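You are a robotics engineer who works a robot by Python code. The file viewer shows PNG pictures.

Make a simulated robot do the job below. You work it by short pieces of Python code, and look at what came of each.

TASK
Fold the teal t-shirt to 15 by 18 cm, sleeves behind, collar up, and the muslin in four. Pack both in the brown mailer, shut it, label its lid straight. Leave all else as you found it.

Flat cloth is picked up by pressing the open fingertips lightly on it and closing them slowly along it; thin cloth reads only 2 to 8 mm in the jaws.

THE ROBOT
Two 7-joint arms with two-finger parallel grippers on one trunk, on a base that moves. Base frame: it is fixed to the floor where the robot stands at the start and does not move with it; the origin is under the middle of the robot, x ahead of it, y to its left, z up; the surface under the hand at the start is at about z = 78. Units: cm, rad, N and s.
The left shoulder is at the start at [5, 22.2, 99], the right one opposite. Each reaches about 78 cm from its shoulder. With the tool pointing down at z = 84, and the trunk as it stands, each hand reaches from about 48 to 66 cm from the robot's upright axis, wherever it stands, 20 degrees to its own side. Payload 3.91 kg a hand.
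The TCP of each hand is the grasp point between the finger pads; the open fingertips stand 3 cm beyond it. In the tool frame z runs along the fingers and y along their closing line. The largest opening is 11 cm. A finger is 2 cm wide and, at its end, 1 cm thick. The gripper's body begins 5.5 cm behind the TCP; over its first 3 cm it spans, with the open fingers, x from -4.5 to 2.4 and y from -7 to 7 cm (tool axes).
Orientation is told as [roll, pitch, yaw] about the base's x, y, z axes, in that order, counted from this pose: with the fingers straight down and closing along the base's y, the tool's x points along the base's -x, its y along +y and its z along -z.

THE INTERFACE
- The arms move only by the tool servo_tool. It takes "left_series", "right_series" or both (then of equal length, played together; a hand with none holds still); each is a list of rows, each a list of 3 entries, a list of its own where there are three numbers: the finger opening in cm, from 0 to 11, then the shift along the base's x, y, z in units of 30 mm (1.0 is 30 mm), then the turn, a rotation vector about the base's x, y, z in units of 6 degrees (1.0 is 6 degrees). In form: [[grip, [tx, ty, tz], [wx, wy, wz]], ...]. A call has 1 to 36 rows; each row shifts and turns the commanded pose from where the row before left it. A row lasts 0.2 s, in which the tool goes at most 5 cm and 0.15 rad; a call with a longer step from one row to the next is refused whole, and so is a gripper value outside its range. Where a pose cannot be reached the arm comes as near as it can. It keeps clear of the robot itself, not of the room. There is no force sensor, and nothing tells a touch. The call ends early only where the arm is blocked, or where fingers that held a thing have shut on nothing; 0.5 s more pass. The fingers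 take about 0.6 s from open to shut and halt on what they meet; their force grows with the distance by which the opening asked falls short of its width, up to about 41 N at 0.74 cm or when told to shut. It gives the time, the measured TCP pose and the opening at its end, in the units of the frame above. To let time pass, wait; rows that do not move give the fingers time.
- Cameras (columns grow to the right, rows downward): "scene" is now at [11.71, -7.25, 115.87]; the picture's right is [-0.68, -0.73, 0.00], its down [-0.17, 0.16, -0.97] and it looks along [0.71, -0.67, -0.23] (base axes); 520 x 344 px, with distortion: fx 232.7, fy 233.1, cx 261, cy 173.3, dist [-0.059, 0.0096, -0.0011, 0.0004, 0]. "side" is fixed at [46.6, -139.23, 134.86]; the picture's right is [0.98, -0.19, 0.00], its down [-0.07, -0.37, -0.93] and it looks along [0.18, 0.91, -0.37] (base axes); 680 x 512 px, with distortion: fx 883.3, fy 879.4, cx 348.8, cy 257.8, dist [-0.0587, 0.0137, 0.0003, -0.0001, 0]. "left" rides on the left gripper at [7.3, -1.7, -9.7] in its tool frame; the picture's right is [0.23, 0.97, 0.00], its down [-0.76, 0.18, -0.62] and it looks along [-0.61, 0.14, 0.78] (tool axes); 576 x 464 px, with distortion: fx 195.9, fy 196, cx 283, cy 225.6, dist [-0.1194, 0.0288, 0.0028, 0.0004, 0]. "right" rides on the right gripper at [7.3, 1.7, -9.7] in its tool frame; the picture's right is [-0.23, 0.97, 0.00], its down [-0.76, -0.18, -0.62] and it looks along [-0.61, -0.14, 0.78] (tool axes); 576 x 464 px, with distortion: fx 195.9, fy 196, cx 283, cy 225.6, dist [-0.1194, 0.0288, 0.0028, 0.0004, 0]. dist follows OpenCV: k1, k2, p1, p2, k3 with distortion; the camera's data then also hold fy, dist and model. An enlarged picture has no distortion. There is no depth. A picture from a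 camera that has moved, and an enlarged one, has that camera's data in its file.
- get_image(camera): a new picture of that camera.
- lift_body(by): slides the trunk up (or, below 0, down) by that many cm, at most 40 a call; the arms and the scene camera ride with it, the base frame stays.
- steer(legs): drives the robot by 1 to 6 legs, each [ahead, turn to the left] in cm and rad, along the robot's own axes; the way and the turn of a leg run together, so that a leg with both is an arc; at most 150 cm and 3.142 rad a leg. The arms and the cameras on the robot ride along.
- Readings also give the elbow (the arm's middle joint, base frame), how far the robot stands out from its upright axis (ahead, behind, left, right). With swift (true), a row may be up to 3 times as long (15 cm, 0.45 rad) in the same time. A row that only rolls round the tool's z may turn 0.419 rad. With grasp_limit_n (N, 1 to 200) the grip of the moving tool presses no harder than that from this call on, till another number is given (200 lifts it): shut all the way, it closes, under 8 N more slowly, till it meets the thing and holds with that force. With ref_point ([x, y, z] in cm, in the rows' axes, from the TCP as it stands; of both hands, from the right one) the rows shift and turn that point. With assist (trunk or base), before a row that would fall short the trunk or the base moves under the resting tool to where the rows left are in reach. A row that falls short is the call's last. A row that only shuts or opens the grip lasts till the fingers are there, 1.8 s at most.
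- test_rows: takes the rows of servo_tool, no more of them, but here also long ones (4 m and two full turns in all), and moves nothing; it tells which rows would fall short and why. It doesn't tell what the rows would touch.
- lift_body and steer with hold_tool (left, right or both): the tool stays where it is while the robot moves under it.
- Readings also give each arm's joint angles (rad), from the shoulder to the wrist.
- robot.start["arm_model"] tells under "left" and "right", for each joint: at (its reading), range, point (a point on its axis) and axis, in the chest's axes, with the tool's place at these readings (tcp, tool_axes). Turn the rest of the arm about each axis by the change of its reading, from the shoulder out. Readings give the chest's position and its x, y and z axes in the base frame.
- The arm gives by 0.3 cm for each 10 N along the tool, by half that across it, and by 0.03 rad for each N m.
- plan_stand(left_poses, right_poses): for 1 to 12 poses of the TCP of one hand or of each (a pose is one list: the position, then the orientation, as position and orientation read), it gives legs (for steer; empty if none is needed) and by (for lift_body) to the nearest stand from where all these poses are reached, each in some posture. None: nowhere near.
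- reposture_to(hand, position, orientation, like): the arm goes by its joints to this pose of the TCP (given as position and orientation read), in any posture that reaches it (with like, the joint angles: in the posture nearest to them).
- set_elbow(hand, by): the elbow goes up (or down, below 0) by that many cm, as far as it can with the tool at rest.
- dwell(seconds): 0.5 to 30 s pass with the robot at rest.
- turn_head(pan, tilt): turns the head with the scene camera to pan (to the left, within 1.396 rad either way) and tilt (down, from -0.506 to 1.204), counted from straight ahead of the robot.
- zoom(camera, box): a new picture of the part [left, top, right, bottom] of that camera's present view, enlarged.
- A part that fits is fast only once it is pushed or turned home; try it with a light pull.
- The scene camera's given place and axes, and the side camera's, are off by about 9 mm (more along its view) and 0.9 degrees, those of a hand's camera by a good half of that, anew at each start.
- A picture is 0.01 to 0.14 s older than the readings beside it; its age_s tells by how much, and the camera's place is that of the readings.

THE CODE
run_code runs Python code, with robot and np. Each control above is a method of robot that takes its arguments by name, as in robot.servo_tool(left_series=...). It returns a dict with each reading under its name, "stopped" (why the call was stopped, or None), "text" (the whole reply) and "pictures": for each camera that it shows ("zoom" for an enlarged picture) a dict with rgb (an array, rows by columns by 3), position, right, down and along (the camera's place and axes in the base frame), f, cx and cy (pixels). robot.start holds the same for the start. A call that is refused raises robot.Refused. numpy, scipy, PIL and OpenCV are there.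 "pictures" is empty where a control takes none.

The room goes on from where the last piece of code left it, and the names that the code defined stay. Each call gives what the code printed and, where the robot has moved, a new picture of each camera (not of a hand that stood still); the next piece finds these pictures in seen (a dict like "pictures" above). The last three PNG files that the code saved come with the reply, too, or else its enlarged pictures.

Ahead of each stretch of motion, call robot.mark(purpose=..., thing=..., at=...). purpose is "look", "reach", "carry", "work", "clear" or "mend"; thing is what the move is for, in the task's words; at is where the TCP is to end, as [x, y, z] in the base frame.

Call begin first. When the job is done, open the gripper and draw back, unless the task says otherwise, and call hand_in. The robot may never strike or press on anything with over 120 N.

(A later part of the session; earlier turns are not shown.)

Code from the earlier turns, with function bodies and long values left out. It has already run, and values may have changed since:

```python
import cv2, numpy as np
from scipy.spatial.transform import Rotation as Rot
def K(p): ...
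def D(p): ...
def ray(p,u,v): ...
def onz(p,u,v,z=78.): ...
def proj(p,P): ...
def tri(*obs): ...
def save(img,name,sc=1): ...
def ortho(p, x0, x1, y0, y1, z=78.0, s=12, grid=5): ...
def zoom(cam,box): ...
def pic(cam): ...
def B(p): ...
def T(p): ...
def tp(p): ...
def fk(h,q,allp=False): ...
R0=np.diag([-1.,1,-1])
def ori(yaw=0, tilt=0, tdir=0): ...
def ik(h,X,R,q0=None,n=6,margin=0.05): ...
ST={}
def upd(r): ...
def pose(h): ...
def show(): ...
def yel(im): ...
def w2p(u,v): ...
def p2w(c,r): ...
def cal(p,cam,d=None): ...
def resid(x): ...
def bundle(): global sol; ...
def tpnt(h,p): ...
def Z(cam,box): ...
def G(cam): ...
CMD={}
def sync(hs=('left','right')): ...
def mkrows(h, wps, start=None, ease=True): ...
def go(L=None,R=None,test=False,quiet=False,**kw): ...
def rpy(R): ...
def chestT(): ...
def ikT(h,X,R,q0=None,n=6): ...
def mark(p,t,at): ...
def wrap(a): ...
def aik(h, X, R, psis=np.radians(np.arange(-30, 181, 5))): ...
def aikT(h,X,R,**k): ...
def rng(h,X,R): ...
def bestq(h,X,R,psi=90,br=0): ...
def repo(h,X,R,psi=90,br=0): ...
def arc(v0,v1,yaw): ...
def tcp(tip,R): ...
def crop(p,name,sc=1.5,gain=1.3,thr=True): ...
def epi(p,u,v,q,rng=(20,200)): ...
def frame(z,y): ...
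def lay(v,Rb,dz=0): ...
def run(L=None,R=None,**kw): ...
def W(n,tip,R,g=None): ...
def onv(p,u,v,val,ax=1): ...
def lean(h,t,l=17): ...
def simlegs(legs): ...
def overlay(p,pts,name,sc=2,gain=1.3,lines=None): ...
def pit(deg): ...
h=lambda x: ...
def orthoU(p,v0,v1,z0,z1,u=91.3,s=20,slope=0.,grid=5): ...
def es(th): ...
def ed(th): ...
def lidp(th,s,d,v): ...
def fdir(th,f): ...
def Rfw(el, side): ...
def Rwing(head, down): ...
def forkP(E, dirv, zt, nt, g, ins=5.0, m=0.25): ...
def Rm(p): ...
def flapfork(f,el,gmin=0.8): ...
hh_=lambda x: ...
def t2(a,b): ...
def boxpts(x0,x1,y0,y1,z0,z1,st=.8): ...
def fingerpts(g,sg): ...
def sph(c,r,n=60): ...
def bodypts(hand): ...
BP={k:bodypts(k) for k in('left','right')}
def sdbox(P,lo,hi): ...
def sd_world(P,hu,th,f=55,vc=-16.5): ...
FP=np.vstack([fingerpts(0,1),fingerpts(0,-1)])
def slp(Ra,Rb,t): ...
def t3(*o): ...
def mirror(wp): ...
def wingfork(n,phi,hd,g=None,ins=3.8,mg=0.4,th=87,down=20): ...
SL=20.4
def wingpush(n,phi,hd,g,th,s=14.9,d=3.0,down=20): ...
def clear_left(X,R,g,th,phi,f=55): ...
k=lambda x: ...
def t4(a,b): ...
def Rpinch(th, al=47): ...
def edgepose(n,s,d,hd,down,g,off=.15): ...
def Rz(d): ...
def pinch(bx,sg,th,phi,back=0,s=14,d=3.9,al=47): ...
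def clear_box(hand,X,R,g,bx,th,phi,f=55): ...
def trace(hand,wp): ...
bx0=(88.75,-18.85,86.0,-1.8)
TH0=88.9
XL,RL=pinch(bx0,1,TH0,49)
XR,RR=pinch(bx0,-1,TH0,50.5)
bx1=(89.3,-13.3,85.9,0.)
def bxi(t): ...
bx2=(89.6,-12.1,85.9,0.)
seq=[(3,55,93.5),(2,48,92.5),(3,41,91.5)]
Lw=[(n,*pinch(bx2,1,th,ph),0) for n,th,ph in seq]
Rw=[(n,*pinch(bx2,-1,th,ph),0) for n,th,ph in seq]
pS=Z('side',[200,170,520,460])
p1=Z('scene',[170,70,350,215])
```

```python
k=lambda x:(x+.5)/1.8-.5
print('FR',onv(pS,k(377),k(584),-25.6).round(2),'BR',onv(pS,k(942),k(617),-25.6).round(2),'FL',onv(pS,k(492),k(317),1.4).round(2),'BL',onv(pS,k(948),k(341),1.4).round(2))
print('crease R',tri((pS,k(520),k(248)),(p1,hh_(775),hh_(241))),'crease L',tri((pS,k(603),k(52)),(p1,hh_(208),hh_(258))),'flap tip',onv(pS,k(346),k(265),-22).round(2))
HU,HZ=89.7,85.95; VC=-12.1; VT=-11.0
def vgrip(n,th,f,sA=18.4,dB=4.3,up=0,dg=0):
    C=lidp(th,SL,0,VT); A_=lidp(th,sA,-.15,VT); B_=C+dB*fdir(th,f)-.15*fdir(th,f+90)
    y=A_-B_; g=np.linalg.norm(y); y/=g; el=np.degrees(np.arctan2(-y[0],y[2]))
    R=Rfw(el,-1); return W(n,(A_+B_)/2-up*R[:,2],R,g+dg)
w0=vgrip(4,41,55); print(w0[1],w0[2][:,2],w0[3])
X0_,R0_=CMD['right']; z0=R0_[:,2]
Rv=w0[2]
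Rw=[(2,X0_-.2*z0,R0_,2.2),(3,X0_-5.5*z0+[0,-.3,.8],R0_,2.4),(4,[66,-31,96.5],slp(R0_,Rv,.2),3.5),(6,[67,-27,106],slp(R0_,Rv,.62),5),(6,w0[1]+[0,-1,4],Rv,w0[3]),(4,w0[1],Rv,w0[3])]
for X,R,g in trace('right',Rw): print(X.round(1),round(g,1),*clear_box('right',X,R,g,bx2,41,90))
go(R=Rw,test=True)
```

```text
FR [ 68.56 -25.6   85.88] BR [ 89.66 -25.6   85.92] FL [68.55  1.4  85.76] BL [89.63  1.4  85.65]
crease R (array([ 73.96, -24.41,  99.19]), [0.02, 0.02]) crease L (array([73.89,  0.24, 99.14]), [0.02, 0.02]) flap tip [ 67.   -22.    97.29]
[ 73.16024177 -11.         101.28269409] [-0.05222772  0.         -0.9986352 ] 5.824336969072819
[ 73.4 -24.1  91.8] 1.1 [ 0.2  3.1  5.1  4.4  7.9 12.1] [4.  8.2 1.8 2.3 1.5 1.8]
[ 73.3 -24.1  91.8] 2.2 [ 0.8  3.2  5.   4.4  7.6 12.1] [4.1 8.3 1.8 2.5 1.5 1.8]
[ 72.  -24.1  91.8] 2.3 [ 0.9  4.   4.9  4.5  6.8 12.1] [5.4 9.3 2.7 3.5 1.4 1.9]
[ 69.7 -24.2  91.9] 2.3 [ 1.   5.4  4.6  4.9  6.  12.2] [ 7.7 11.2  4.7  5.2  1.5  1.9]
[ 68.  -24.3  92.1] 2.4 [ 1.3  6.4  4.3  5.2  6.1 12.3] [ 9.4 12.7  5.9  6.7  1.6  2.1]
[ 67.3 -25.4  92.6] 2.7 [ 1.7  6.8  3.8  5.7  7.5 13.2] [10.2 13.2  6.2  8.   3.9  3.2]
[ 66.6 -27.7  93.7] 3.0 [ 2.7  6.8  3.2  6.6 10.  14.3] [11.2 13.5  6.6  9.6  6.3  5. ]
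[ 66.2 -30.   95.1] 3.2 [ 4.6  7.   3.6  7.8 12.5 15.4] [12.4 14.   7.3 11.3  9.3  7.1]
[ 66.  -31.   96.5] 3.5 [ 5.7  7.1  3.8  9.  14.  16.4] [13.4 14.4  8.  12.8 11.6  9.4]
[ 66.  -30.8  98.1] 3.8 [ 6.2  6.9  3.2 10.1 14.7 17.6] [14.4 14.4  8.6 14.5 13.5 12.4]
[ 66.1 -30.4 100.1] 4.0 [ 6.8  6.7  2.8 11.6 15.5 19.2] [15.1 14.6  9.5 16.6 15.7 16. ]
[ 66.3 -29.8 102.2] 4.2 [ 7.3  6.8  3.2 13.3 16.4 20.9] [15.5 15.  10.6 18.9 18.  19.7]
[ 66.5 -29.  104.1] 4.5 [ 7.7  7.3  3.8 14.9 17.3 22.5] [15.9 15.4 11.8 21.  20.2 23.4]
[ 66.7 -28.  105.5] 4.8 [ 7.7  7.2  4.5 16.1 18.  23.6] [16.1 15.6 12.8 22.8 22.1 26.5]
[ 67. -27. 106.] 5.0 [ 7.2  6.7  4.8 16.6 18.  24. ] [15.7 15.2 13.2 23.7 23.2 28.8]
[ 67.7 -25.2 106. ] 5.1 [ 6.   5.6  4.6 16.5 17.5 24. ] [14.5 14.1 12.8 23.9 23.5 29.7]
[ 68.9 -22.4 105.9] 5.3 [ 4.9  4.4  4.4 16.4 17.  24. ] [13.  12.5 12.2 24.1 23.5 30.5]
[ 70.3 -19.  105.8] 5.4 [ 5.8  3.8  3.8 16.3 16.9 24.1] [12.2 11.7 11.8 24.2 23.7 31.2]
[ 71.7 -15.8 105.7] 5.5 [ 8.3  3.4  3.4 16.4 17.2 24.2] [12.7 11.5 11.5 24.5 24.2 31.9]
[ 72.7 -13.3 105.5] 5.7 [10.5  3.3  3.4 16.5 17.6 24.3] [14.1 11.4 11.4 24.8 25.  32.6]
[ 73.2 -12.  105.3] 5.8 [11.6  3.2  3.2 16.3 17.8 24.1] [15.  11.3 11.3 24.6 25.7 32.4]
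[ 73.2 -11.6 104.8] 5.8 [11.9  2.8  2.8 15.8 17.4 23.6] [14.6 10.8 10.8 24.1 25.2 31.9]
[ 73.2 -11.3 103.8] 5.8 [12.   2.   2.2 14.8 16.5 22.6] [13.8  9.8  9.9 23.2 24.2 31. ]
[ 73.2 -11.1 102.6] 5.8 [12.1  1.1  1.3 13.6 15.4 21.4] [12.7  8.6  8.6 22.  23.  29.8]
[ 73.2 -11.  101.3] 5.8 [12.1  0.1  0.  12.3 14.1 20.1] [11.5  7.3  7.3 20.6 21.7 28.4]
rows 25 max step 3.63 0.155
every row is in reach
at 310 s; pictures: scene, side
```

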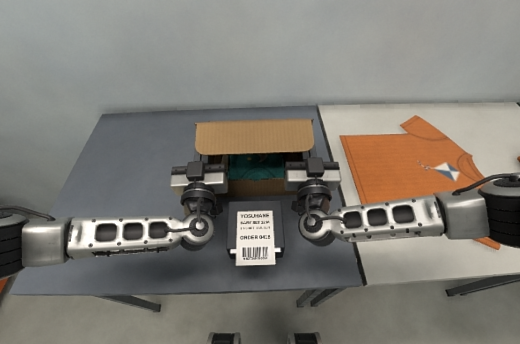

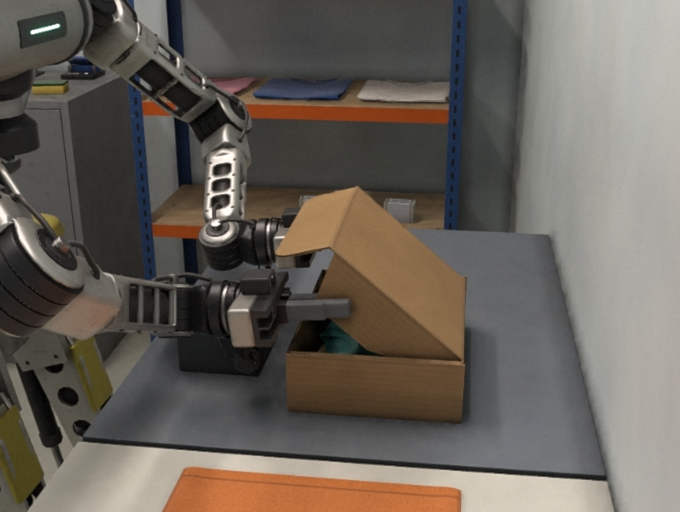

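```python
HU,HZ,SL=89.5,85.75,20.45
w0=vgrip(4,40.7,56); Rv=w0[2]
Rw=[(2,X0_-.2*z0,R0_,2.2),(3,X0_-5.5*z0+[0,-.3,.8],R0_,2.4),(4,[66,-30.5,96.5],slp(R0_,Rv,.22),3.5),(6,[67,-26,105.5],slp(R0_,Rv,.61),5),(6,w0[1]+[0,-1,3.6],Rv,w0[3]),(4,w0[1],Rv,w0[3])]
mark('reach','brown mailer',w0[1])
run(R=Rw)
pS=Z('side',[200,120,520,430]); crop(pS,'c.png',1.8)
```

```text
rows 25 max step 3.37 0.143
every row is in reach
right err [0.04 0.19 0.18] ang 0.006
left [73.37 -0.17 91.84] z [0.994 0.016 0.105] y [-0.014  1.    -0.021] open 0.22 q [ 0.69  0.61 -1.65  1.74 -1.03 -1.44  2.  ] elb [ 48.  25. 102.]
right [ 72.89 -10.81 101.16] z [-0.035 -0.003 -0.999] y [-0.999 -0.     0.035] open 5.74 q [ 1.8   0.02 -1.99  1.25  1.97 -1.29 -0.49] elb [ 59. -34. 128.]
base [ 25.7 -12.4] -1.9 chest [ 25.6 -12.3 122. ] t 316.0 stopped None
at 316 s; pictures: scene, right, side, c.png
```

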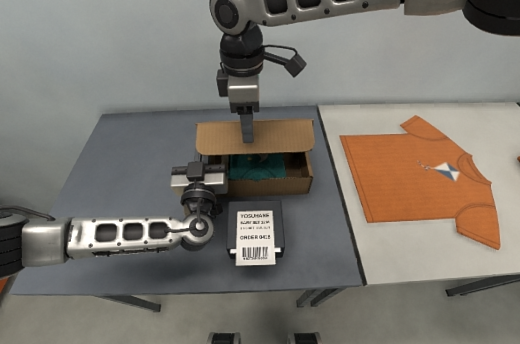

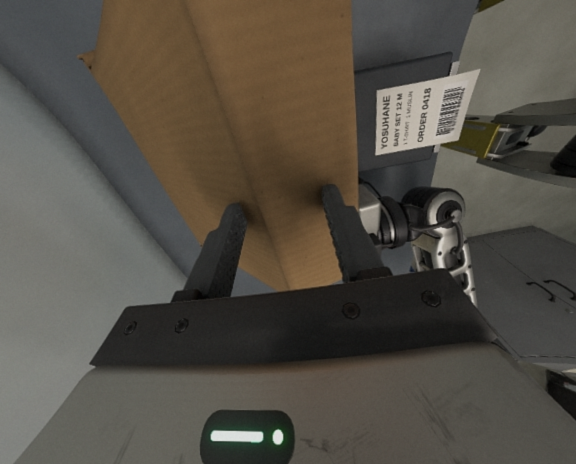

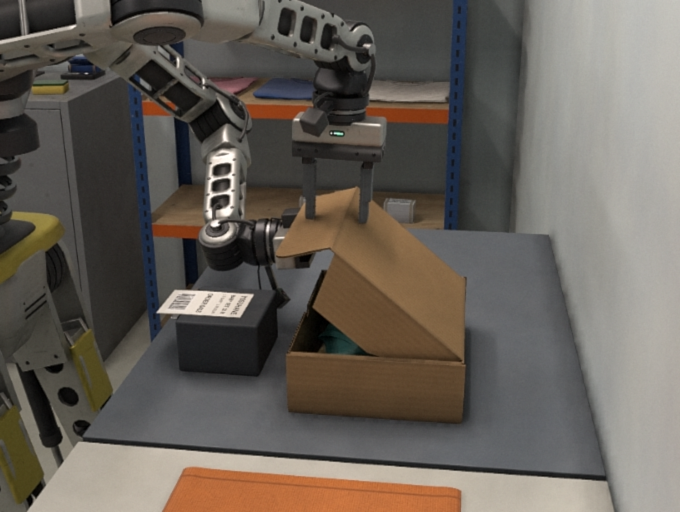

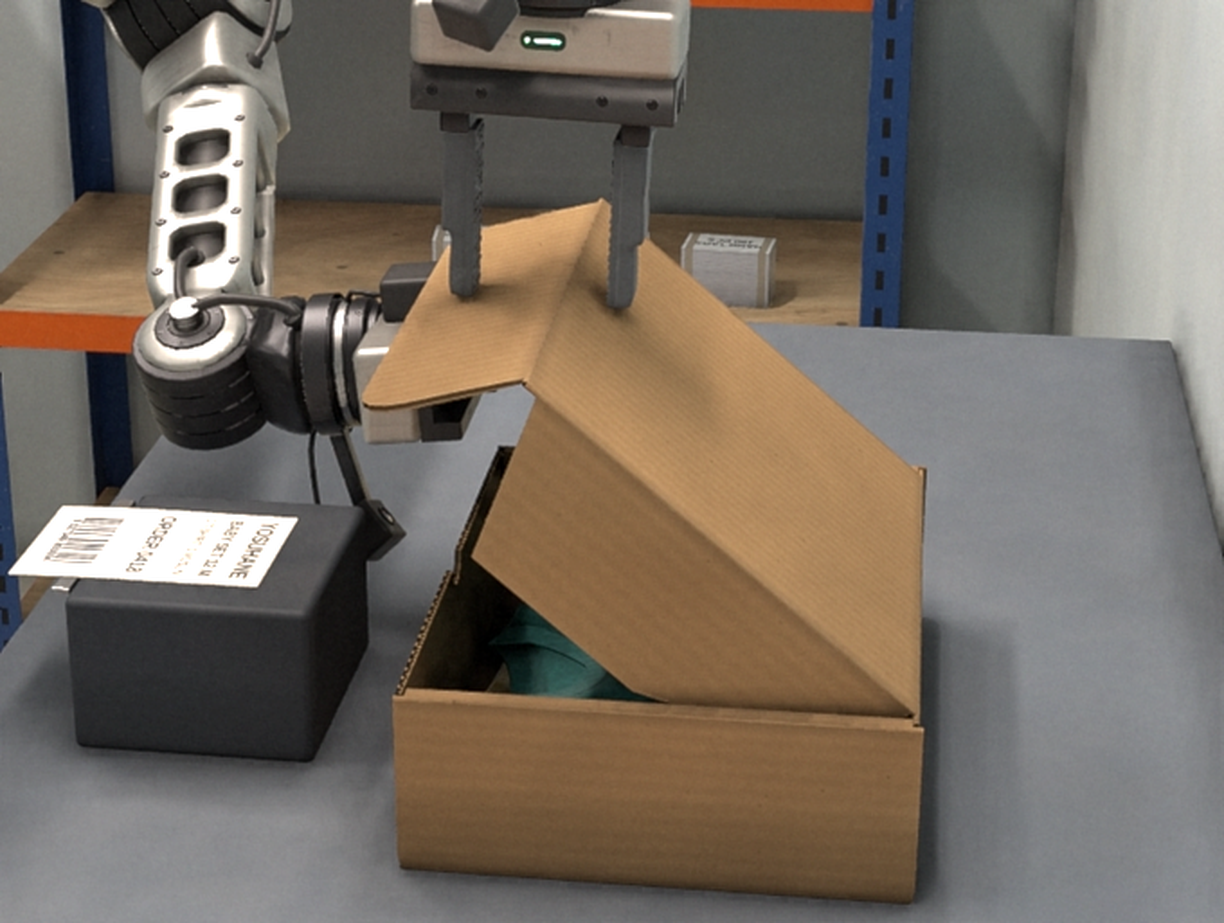

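```python
cT,Rc=chestT(); ShL=cT+Rc@[5,22.22,0]; res=[]
for fw in(10,15,20,25):
  for lat in(10,20,30,40):
    for yaw in(-60,-45,-30,-15,0):
      R=Rot.from_euler('x',-lat,degrees=True).as_matrix()@pit(fw)@Rot.from_euler('z',yaw,degrees=True).as_matrix()@R0
      for vt in(-4,-6,-8,-10):
        for zt_ in(83,84):
          X=tcp([HU+8,vt,zt_],R)
          for k_ in range(6): X[0]-=sd_world(X+FP@R.T,HU,28,vc=VC).min()*.9
          Pf=X+FP@R.T; df=sd_world(Pf,HU,28,vc=VC); cpt=Pf[df.argmin()]
          cl=sd_world(X+BP['left']@R.T,HU,28,vc=VC).min(); dist=np.linalg.norm(X-19*R[:,2]-ShL)
          if cl>.5 and cpt[2]<86.3 and dist<58.2: res.append((round(cpt[1],1),round(dist,1),round(cl,1),fw,lat,yaw,vt,zt_,X.round(1).tolist(),cpt.round(1).tolist()))
res.sort(key=lambda r:r[0])
for r_ in res[:30]: print(*r_)
```

```text
-5.3 58.2 0.6 15 20 -45 -6 84 [90.9, -5.0, 86.7] [89.7, -5.3, 85.9]
-5.0 58.2 0.6 15 20 -60 -6 84 [90.9, -5.0, 86.7] [89.7, -5.0, 85.8]
-4.7 58.0 0.9 20 40 -45 -6 84 [91.4, -4.2, 86.2] [89.7, -4.7, 85.8]
-4.6 58.1 0.9 15 10 0 -6 84 [90.4, -5.5, 86.9] [89.6, -4.6, 85.9]
-4.1 58.0 0.5 15 10 -30 -4 84 [90.8, -3.5, 86.9] [89.7, -4.1, 85.6]
-3.8 57.9 0.9 15 20 0 -6 84 [90.6, -5.0, 86.7] [89.5, -3.8, 86.0]
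-3.7 58.1 1.3 15 10 -45 -4 84 [90.8, -3.5, 86.9] [89.7, -3.7, 85.5]
-3.5 58.0 1.0 15 30 -30 -4 84 [90.8, -2.6, 86.5] [89.7, -3.5, 85.5]
-3.4 58.0 0.6 15 10 -60 -4 84 [90.8, -3.5, 86.9] [89.7, -3.4, 85.5]
-3.4 56.6 0.7 20 20 -45 -4 84 [90.9, -3.0, 86.6] [89.2, -3.4, 86.2]
-3.3 57.9 1.5 15 20 -45 -4 84 [90.9, -3.0, 86.7] [89.7, -3.3, 85.9]
-3.2 56.5 0.7 25 40 -30 -4 84 [91.0, -2.3, 86.1] [89.5, -3.2, 86.0]
-3.1 57.1 0.9 20 30 -45 -4 84 [91.1, -2.6, 86.4] [89.5, -3.1, 86.0]
-3.0 57.9 0.6 15 20 -60 -4 84 [90.9, -3.0, 86.7] [89.7, -3.0, 85.8]
-2.7 58.0 0.9 20 40 -45 -4 84 [91.4, -2.2, 86.2] [89.7, -2.7, 85.8]
-2.7 57.6 1.5 20 40 -30 -4 84 [90.9, -2.2, 86.2] [89.6, -2.7, 86.0]
-2.6 57.7 0.9 15 10 0 -4 84 [90.4, -3.5, 86.9] [89.6, -2.6, 85.9]
-1.8 57.7 0.9 15 20 0 -4 84 [90.6, -3.0, 86.7] [89.5, -1.8, 86.0]
at 316 s; pictures: none, as the robot has not moved
```

```python
Rb=Rot.from_euler('x',-20,degrees=True).as_matrix()@pit(19)@Rot.from_euler('z',-45,degrees=True).as_matrix()@R0
def backpose(hu,vt=-4.8,zt_=83.8,th=28):
    X=tcp([hu+8,vt,zt_],Rb)
    for k_ in range(8): X[0]-=sd_world(X+FP@Rb.T,hu,th,vc=VC).min()*.9
    return X
Xb=backpose(HU); print(Xb,np.linalg.norm(Xb-19*Rb[:,2]-ShL),sd_world(Xb+BP['left']@Rb.T,HU,28,vc=VC).min())
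Xb_pre=Xb+[0.6,1.2,4.0]; print(np.linalg.norm(Xb_pre-19*Rb[:,2]-ShL))
X0_,R0_=CMD['left']; z0=R0_[:,2]
VT=-9.3; wa=vgrip(2,40.7,56,up=.5); VT=-7.6
Rw=[wa,vgrip(2,40.7,56),vgrip(9,40.7,56),vgrip(4,34,58),vgrip(4,28,61)]
Lw=[(4,X0_,R0_,0),(2,X0_-.2*z0,R0_,2.2),(3,X0_-5.5*z0+[0,.3,.8],R0_,2.4),(4,[67,7.5,95.5],slp(R0_,Rb,.3),1.5),(5,[80,8,94.5],slp(R0_,Rb,.75),0),(5,Xb_pre,Rb,0)]
tr=trace('right',Rw)
for i,(X,R,g) in enumerate(trace('left',Lw)):
    th=np.interp(i+1,[13,17,21],[40.7,34,28]); Xr,Rr_,_=tr[min(i,len(tr)-1)]
    from scipy.spatial import cKDTree
    dd=cKDTree(Xr+BP['right']@Rr_.T).query(X+BP['left']@R.T)[0].min()
    print(X.round(1),round(g,1),*clear_box('left',X,R,g,(HU,VC,HZ,0),th,90),round(dd,1))
go(Lw,Rw,test=True)
```

```text
[91.14518797 -3.8298408  86.46549048] 57.2927660478212 0.620573225606354
56.54929070853527
[73.5 -0.1 91.8] 0.0 [-0.1  2.8  4.9  4.5  7.9 12.1] [3.8 7.9 1.5 2.2 1.  1.9] 12.2
[73.5 -0.1 91.8] 0.0 [-0.1  2.8  4.9  4.5  7.9 12.1] [3.8 7.9 1.5 2.2 1.  1.9] 12.0
[73.5 -0.1 91.8] 0.0 [-0.1  2.8  4.9  4.5  7.9 12.1] [3.8 7.9 1.5 2.2 1.  1.9] 11.5
[73.5 -0.1 91.8] 0.0 [-0.1  2.8  4.9  4.5  7.9 12.1] [3.8 7.9 1.5 2.2 1.  1.9] 11.1
[73.4 -0.1 91.8] 1.1 [ 0.2  2.8  4.9  4.5  7.6 12.1] [3.9 7.9 1.5 2.2 1.  1.9] 11.1
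[73.3 -0.1 91.8] 2.2 [ 0.8  2.9  4.8  4.5  7.3 12.1] [4.  8.  1.5 2.4 0.9 1.8] 11.1
[72.  -0.1 91.8] 2.3 [ 0.8  3.8  4.7  4.7  6.5 12.1] [5.3 9.1 2.4 3.6 0.8 1.9] 11.2
[69.6 -0.  91.9] 2.3 [ 1.   5.2  4.3  5.   5.7 12.2] [ 7.7 11.1  4.5  5.3  0.9  2. ] 11.6
[68.   0.1 92.1] 2.4 [ 1.2  6.1  4.   5.3  5.7 12.3] [ 9.2 12.5  5.6  6.6  1.   2.1] 12.0
[67.6  1.3 92.7] 2.2 [ 1.2  6.2  3.4  6.   7.5 13.4] [ 9.7 12.5  5.5  7.8  2.9  3.5] 11.5
[67.3  3.8 93.9] 1.9 [ 2.4  5.9  2.8  6.9 10.4 14.6] [10.4 12.4  5.5  9.4  6.3  5.6] 11.4
[67.1  6.3 95. ] 1.7 [ 4.7  6.5  4.4  8.2 13.2 15.4] [11.4 12.7  5.9 11.   9.5  7.8] 11.3
[67.   7.5 95.5] 1.5 [ 5.9  7.3  5.6  8.9 14.6 15.7] [12.2 12.9  6.4 12.1 11.3  9.3] 11.5
[68.   7.7 95.4] 1.2 [ 5.6  6.8  5.9  8.8 15.1 15.3] [11.7 11.6  5.7 12.1 12.1 10.7] 10.6
[70.4  7.8 95.3] 0.9 [ 5.2  6.   6.2  8.6 16.  14.9] [ 9.4  9.   4.2 11.3 12.9 12. ] 9.5
[73.6  7.9 95.1] 0.6 [ 5.4  5.4  6.6  8.3 17.7 14.5] [ 6.3  5.9  3.9 10.5 13.9 13.2] 8.2
[77.1  8.  94.8] 0.3 [ 5.5  5.5  7.7  8.1 19.8 14. ] [ 4.   3.6  3.9 10.6 15.4 14.4] 7.5
[80.   8.  94.5] 0.0 [ 5.9  5.9  9.6  7.9 21.8 13.6] [ 4.   3.9  4.4 11.2 17.2 15.6] 7.5
[82.4  7.4 94.1] 0.0 [ 5.7  5.7 10.7  7.1 23.1 13.1] [ 4.3  4.3  5.1 11.1 18.3 16. ] 7.4
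[84.8  5.8 93.4] 0.0 [ 4.6  4.6 11.5  5.6 24.  12.4] [ 3.9  3.8  5.7 10.5 19.1 16.2] 7.7
[87.2  3.4 92.5] 0.0 [ 2.9  2.9 12.8  3.9 24.8 11.5] [ 3.7  3.6  7.   9.9 19.8 16.1] 7.1
[89.5  0.5 91.5] 0.0 [ 2.3  2.2 14.4  2.8 25.8 10.4] [ 4.5  4.2  7.8  9.4 20.3 15.9] 7.6
[91.7 -2.6 90.5] 0.0 [ 4.2  2.3 16.8  2.4 27.2  9.3] [ 4.1  4.1  8.3  8.3 20.8 15.5] 8.7
rows 23 max step 4.04 0.126
every row is in reach
at 316 s; pictures: scene, side
```

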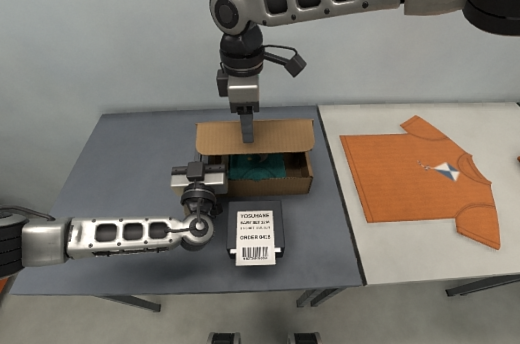

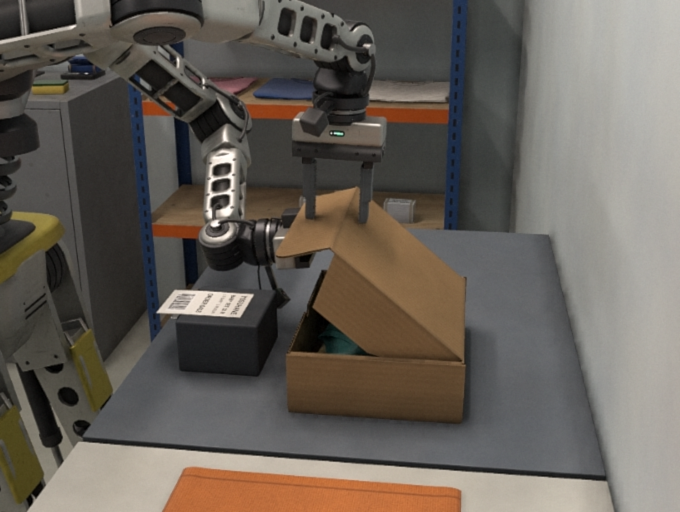

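```python
mark('work','brown mailer',Rw[-1][1])
go(Lw,Rw)
pS=Z('side',[200,150,520,440]); crop(pS,'c.png',1.8)
p1=Z('scene',[150,60,350,215]); crop(p1,'a.png',2)
```

```text
left err [-0.08 -0.06  0.01] ang 0.004
right err [-0.04  0.16  0.04] ang 0.005
left [91.67 -2.69 90.48] z [ 0.322 -0.323 -0.89 ] y [ 0.67   0.742 -0.027] open 0.0 q [ 1.4   0.24 -1.85  0.68  1.92 -0.8  -0.37] elb [ 60.  14. 116.]
right [69.77 -7.44 96.78] z [ 0.244  0.002 -0.97 ] y [-0.97   0.004 -0.244] open 5.74 q [ 1.88 -0.08 -2.15  1.53  1.67 -0.98 -0.03] elb [ 59. -31. 130.]
base [ 25.7 -12.4] -1.9 chest [ 25.6 -12.3 121.9] t 321.9 stopped None
at 322 s; pictures: scene, right, left, side, c.png, a.png
```

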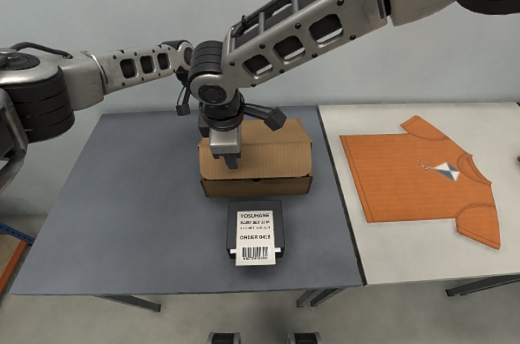

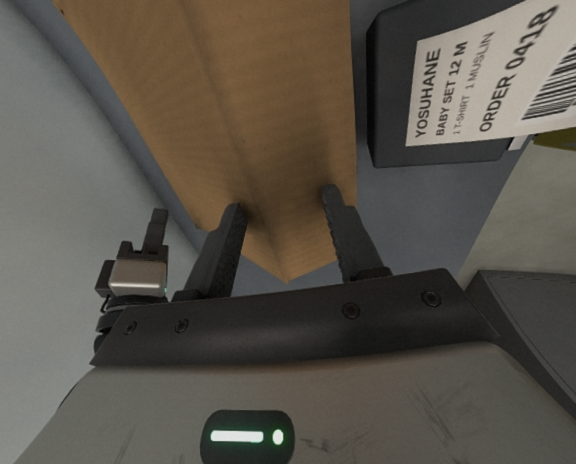

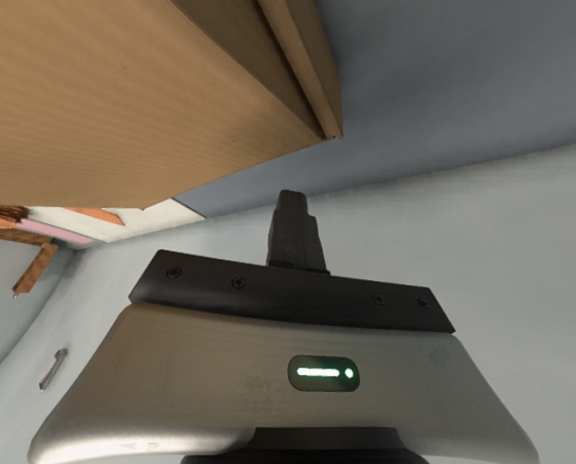

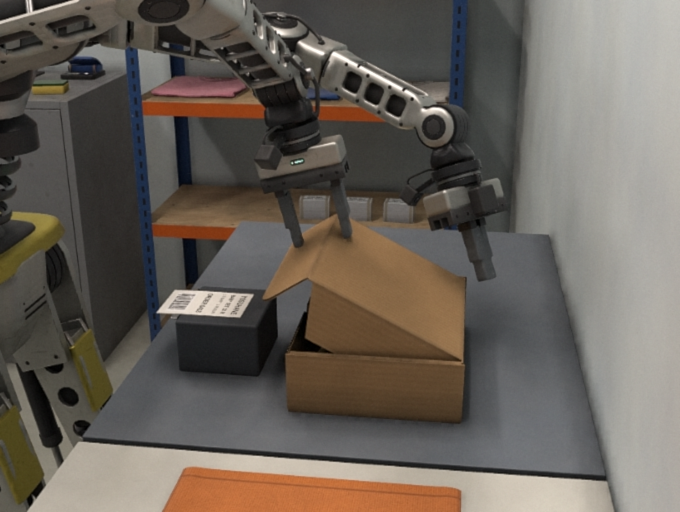

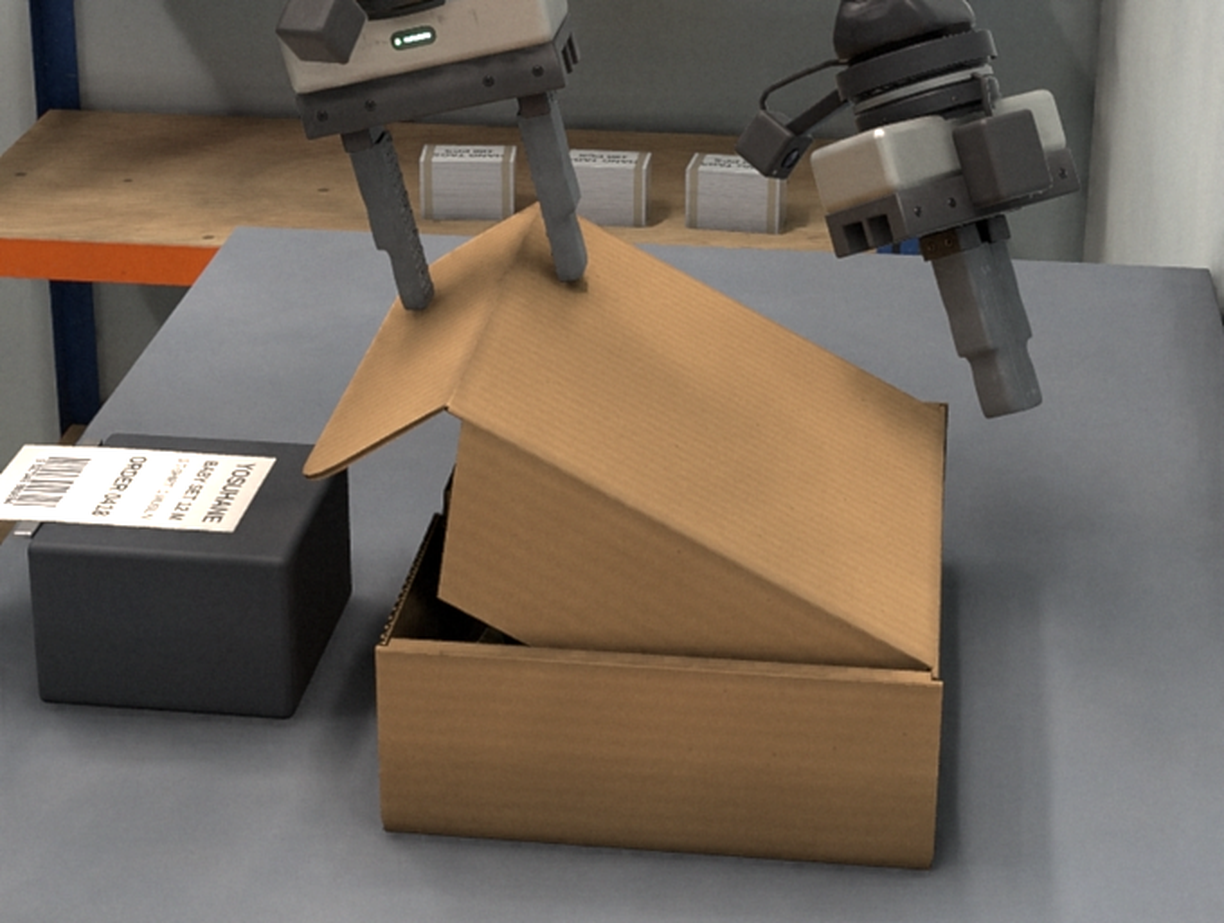

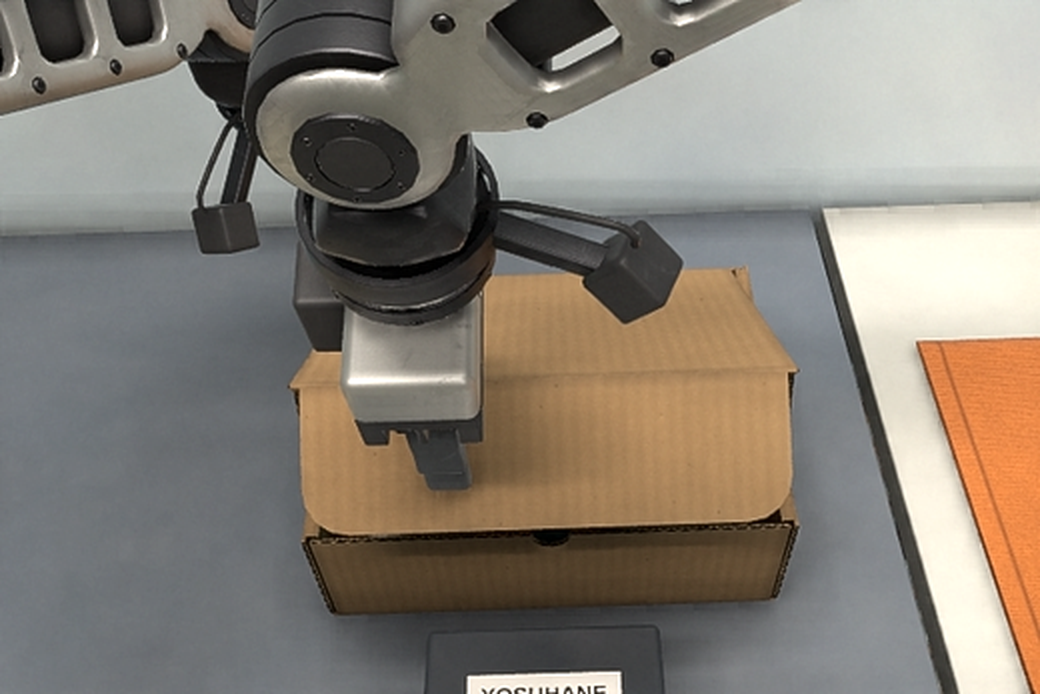

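```python
def side_state(pS,sc,crease,tip,FR=None,BR=None):
    k=lambda x:(x+.5)/sc-.5
    C=onv(pS,k(crease[0]),k(crease[1]),VC-12.2); Tp=onv(pS,k(tip[0]),k(tip[1]),VC-10.2)
    th=np.degrees(np.arctan2(C[2]-HZ,HU-C[0])); a=np.degrees(np.arctan2(Tp[2]-C[2],C[0]-Tp[0]))
    print('crease',C.round(2),'tip',Tp.round(2),'th',round(th,1),'f',round(th-a,1),'len',np.hypot(C[2]-HZ,HU-C[0]).round(2),np.hypot(Tp[2]-C[2],C[0]-Tp[0]).round(2))
    if FR: print('FR',onv(pS,k(FR[0]),k(FR[1]),VC-13.5).round(2),'BR',onv(pS,k(BR[0]),k(BR[1]),VC-13.5).round(2))
side_state(pS,1.8,(448,409),(304,471),(376,648),(942,683))
for a_ in[(28,61,18.4),(27,75,18.2),(26,90,17.9),(25,102,17.6),(24,110,17.4),(20,108,17.4),(16,104,17.4)]:
    w_=vgrip(1,a_[0],a_[1],a_[2]); tp_=lidp(a_[0],SL,0,VT)+7.2*fdir(a_[0],a_[1])
    print(a_,w_[1].round(1),round(np.degrees(np.arcsin(w_[2][2,2]))),round(w_[3],2),'tip',tp_.round(2),*clear_box('right',w_[1],w_[2],w_[3],(HU,VC,HZ,0),a_[0],90,a_[1]),rng('right',w_[1],w_[2]))
```

```text
crease [ 71.24 -24.3   95.22] tip [ 65.23 -22.3   91.5 ] th 27.4 f 59.2 len 20.57 7.06
FR [ 68.53 -25.6   85.87] BR [ 89.67 -25.6   85.83]
(28, 61, 18.4) [69.8 -7.6 96.7] -76 5.74 tip [65.41 -7.6  91.43] [15.5 -0.  -0.   7.5  8.1 14.9] [12.9  7.1  7.1 16.  14.7 22.4] [(40, 165, 26), (40, 165, 10)]
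(27, 75, 18.2) [69.6 -7.6 95.8] -66 5.52 tip [66.46 -7.6  89.68] [15.5 -0.  -0.   6.   7.2 13.5] [12.6  6.7  6.7 14.4 12.3 20. ] [(15, 165, 31), (50, 165, 14)]
(26, 90, 17.9) [69.7 -7.6 94.8] -57 5.21 tip [67.96 -7.6  88.24] [15.5  0.   0.   4.7  7.  12.4] [12.2  6.3  6.3 12.7 10.  17.7] [(15, 165, 31), (15, 165, 14)]
(25, 102, 17.6) [69.8 -7.6 94.1] -51 4.87 tip [69.35 -7.6  87.38] [15.5  0.  -0.   4.   7.1 11.6] [11.9  5.9  5.9 11.3  8.2 15.9] [(15, 165, 31), (15, 165, 16)]
(24, 110, 17.4) [69.9 -7.6 93.5] -46 4.58 tip [70.32 -7.6  86.89] [15.5  0.  -0.   3.4  6.7 11.1] [11.7  5.6  5.6 10.3  6.9 14.6] [(15, 165, 31), (15, 165, 18)]
(20, 108, 17.4) [69.4 -7.6 92.2] -44 4.67 tip [70.03 -7.6  85.55] [15.5 -0.  -0.   2.1  5.3  9.7] [11.7  5.7  5.7  9.4  5.2 12.9] [(15, 165, 31), (15, 165, 20)]
(16, 104, 17.4) [69.  -7.6 90.9] -42 4.86 tip [69.59 -7.6  84.19] [15.5 -0.  -0.   0.7  4.   8.4] [11.8  5.7  5.7  8.8  3.7 11.4] [(15, 165, 31), (15, 165, 19)]
at 322 s; pictures: none, as the robot has not moved
```

```python
Xb=backpose(89.5)
Lw=[(3,Xb+[.4,0,.8],Rb,0),(2,Xb,Rb,0)]
Rw=[vgrip(4,28,61),vgrip(2,27,75,18.2),vgrip(2,26,90,17.9),vgrip(2,25,102,17.6),vgrip(2,24,112,17.4)]
mark('work','brown mailer',Rw[-1][1])
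run(Lw,Rw)
pS=Z('side',[230,190,500,440]); crop(pS,'c.png',1.8)
p1=Z('scene',[170,90,340,215]); crop(p1,'a.png',2)
```

```text
rows 12 max step 1.48 0.084
every row is in reach
left err [0.01 0.01 0.11] ang 0.004
right err [-0.25  0.16  0.12] ang 0.006
left [91.16 -3.82 86.58] z [ 0.322 -0.323 -0.89 ] y [ 0.67   0.742 -0.027] open 0.0 q [ 1.32  0.16 -1.88  0.56  1.97 -0.74 -0.43] elb [ 60.  12. 114.]
right [69.7  -7.44 93.6 ] z [ 0.713  0.    -0.701] y [-0.701  0.005 -0.713] open 4.27 q [ 1.69 -0.13 -2.2   1.74  0.78 -1.26  0.63] elb [ 59. -30. 124.]
base [ 25.7 -12.4] -1.9 chest [ 25.6 -12.4 122. ] t 324.8 stopped None
at 325 s; pictures: scene, right, left, side, c.png, a.png
```

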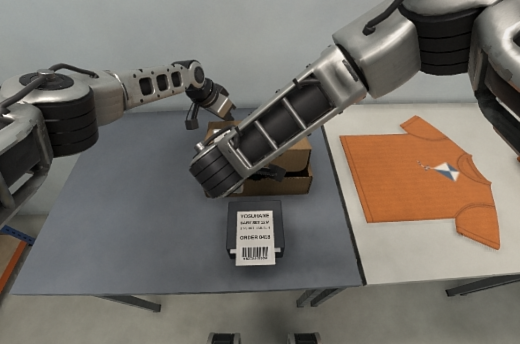

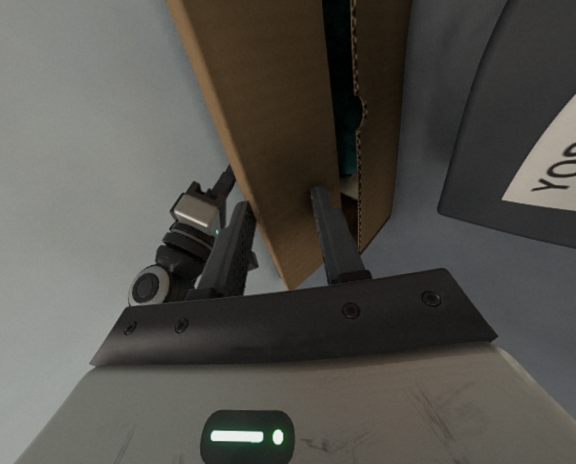

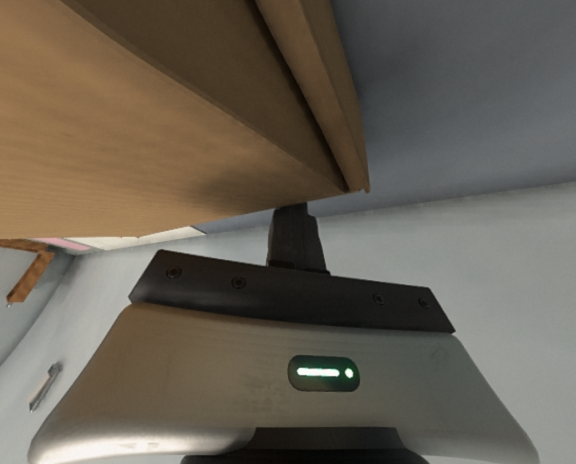

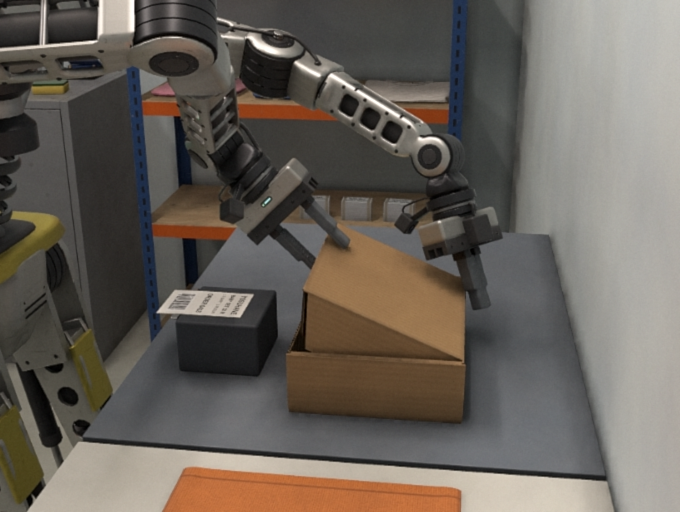

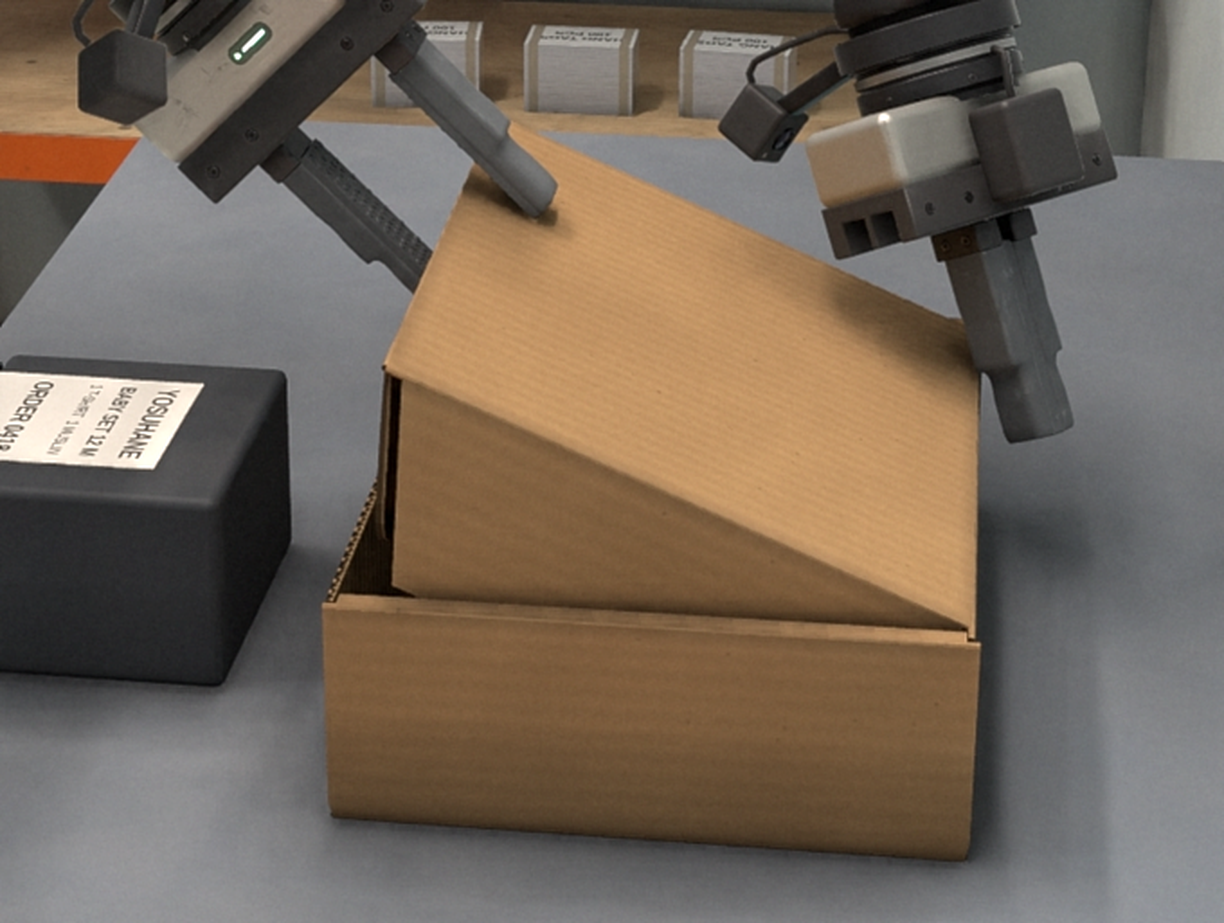

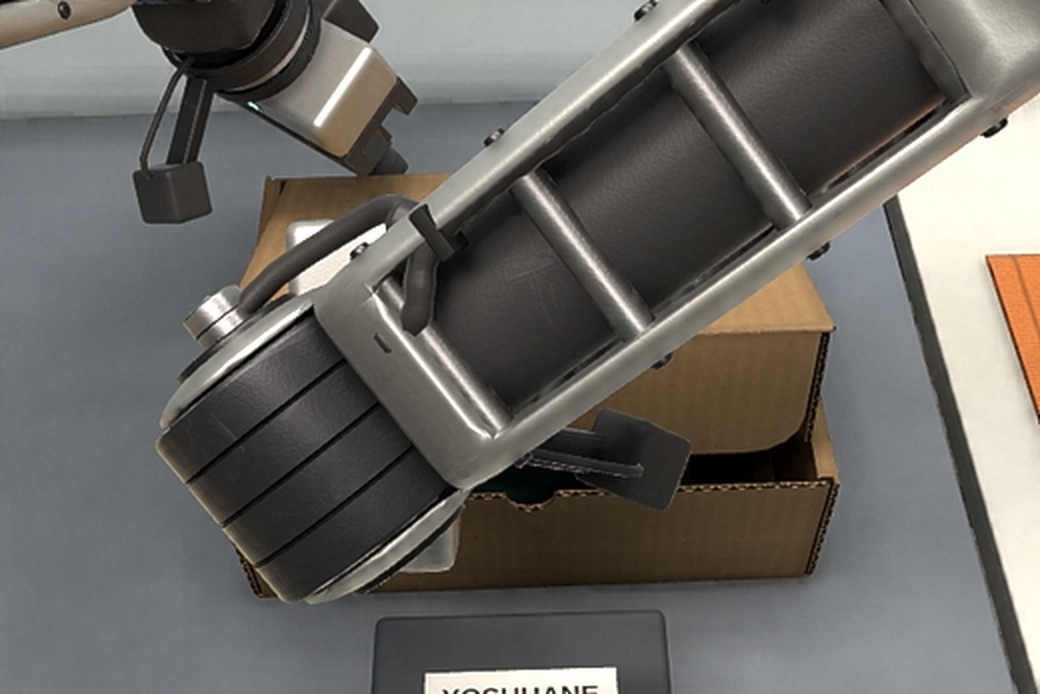

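```python
side_state(pS,1.8,(385,368),(383,536),(323,604),(980,643))
def topress(n,th,el,g,sA=17.4,dz=0):
    R=Rfw(el,-1); A_=lidp(th,sA,-.15,VT)+[0,0,dz]; y=-R[:,1]
    return W(n,A_-g/2*y,R,g)
Rw=[vgrip(3,20,110,17.4,4.2),vgrip(2,16.5,105,17.4,4.1)]
mark('work','brown mailer',Rw[-1][1])
run(R=Rw)
pS=Z('side',[230,190,500,440]); crop(pS,'c.png',1.8)
Rw=[topress(3,14,-60,5.4),topress(3,7,-75,5.2),topress(4,0,-82,5.2,dz=-.1)]
for X,R,g in trace('right',Rw): print(X.round(1),round(g,1),(X+3*R[:,2]+g/2*R[:,1]).round(1),(X+3*R[:,2]-g/2*R[:,1]).round(1))
```

```text
crease [ 70.62 -24.3   93.76] tip [ 70.02 -22.3   86.78] th 23.0 f 108.1 len 20.51 7.01
FR [ 68.63 -25.6   85.87] BR [ 89.77 -25.6   85.89]
rows 5 max step 0.57 0.01
every row is in reach
right err [-0.14  0.16  0.08] ang 0.006
left [91.13 -3.82 86.57] z [ 0.322 -0.323 -0.89 ] y [ 0.67   0.742 -0.027] open 0.0 q [ 1.32  0.16 -1.88  0.56  1.97 -0.74 -0.43] elb [ 60.  12. 114.]
right [68.94 -7.44 91.3 ] z [ 0.724  0.005 -0.689] y [-0.69   0.001 -0.724] open 4.52 q [ 1.59 -0.12 -2.2   1.73  0.67 -1.32  0.63] elb [ 59. -30. 121.]
base [ 25.7 -12.4] -1.9 chest [ 25.6 -12.3 122.1] t 326.3 stopped None
[68.9 -7.6 91.3] 4.9 [69.  -7.6 87.4] [72.8 -7.6 90.7]
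[68.8 -7.6 91.3] 5.2 [68.5 -7.6 87.4] [72.7 -7.6 90.4]
[68.8 -7.6 91.4] 5.4 [68.  -7.6 87.4] [72.7 -7.6 90.1]
[68.8 -7.6 91.2] 5.3 [67.7 -7.6 87.3] [72.5 -7.6 89.6]
[68.9 -7.6 90.7] 5.3 [67.5 -7.6 87. ] [72.4 -7.6 88.8]
[69.  -7.6 90.2] 5.2 [67.2 -7.6 86.7] [72.2 -7.6 88. ]
[69.  -7.6 89.8] 5.2 [67.2 -7.6 86.3] [72.2 -7.6 87.5]
[69.  -7.6 89.4] 5.2 [67.1 -7.6 85.9] [72.2 -7.6 87. ]
[69.1 -7.6 88.9] 5.2 [67.  -7.6 85.5] [72.1 -7.6 86.4]
[69.1 -7.6 88.4] 5.2 [67.  -7.6 85.1] [72.1 -7.6 85.8]
at 326 s; pictures: scene, right, side, c.png
```

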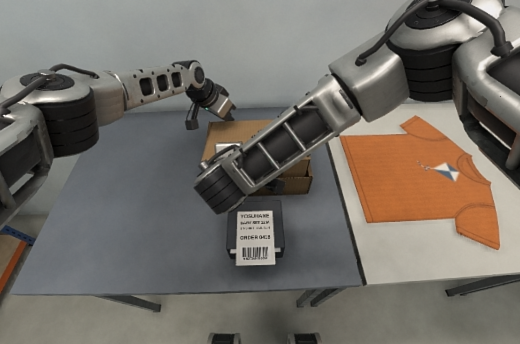

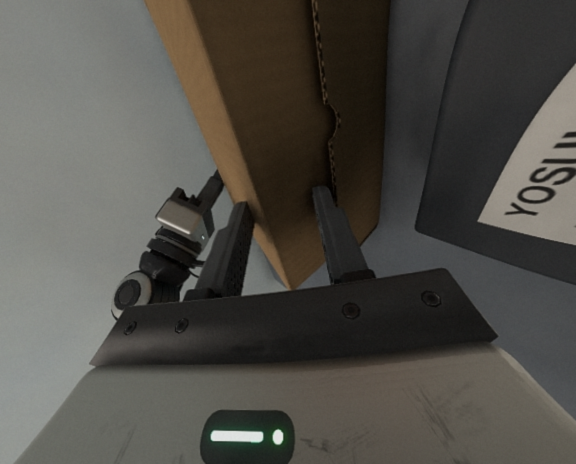

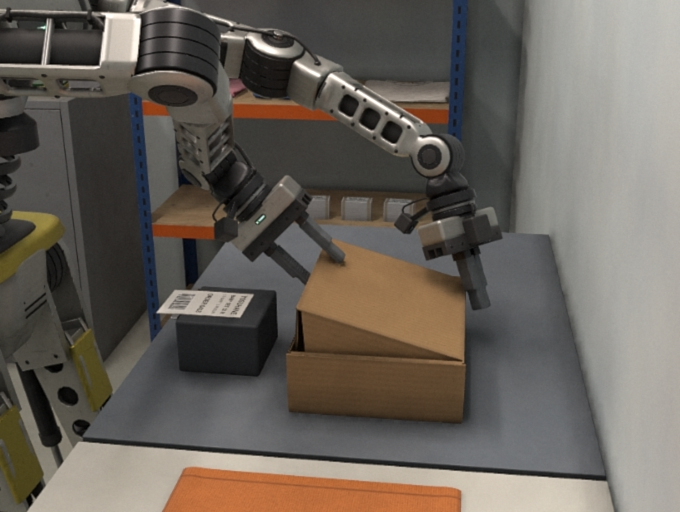

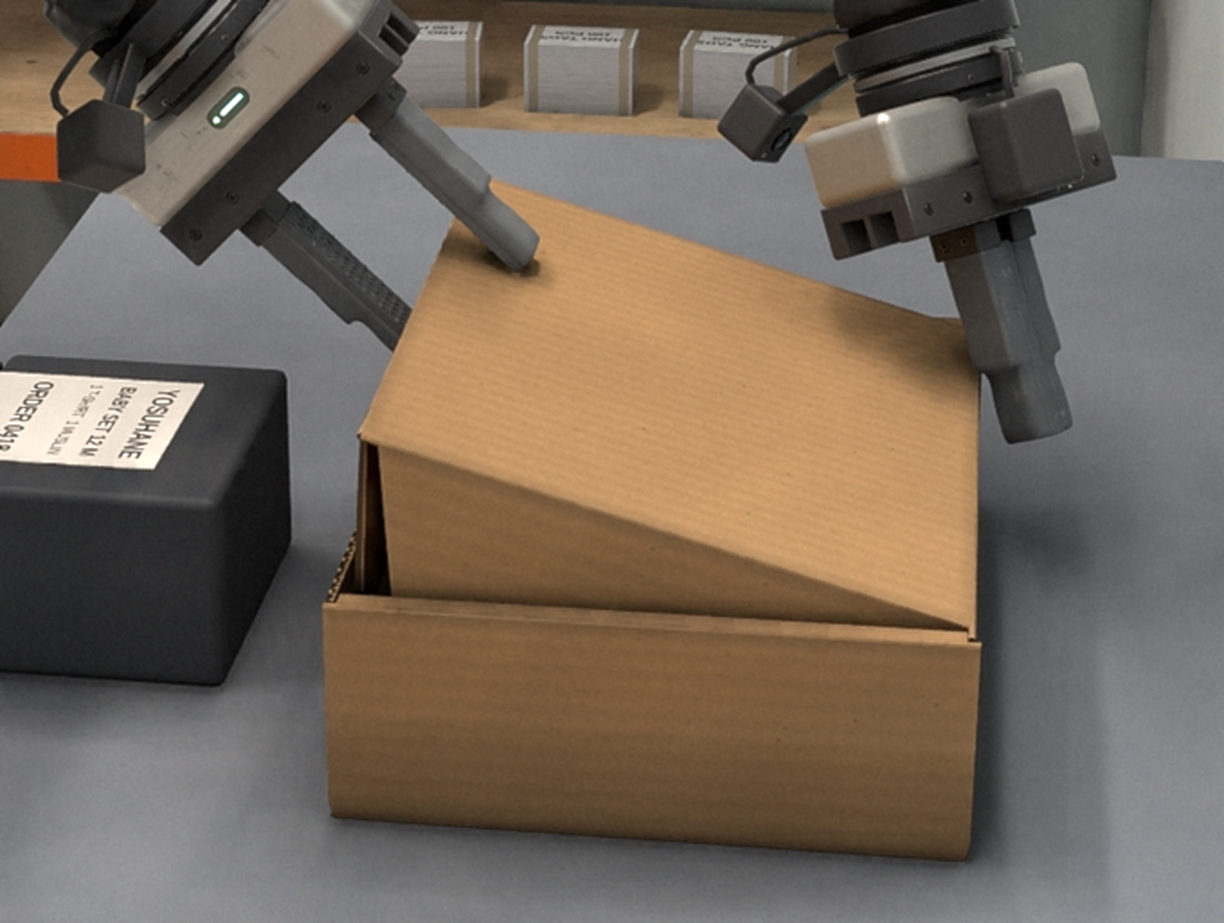

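```python
mark('work','brown mailer',Rw[-1][1])
run(R=Rw)
pS=Z('side',[250,250,500,440]); crop(pS,'c.png',1.8)
p1=Z('scene',[170,90,340,215]); crop(p1,'a.png',2)
```

```text
rows 10 max step 0.5 0.095
every row is in reach
right err [-0.    0.15  0.08] ang 0.008
left [91.08 -3.85 86.56] z [ 0.32  -0.323 -0.891] y [ 0.67   0.742 -0.028] open 0.0 q [ 1.33  0.17 -1.88  0.57  1.97 -0.74 -0.42] elb [ 60.  12. 114.]
right [69.1  -7.45 88.49] z [ 0.146  0.001 -0.989] y [-0.989  0.004 -0.146] open 5.16 q [ 1.5  -0.03 -1.99  1.38  1.42 -1.13 -0.11] elb [ 60. -33. 119.]
base [ 25.7 -12.4] -1.9 chest [ 25.6 -12.3 121.9] t 328.8 stopped None
at 329 s; pictures: scene, right, side, c.png, a.png
```

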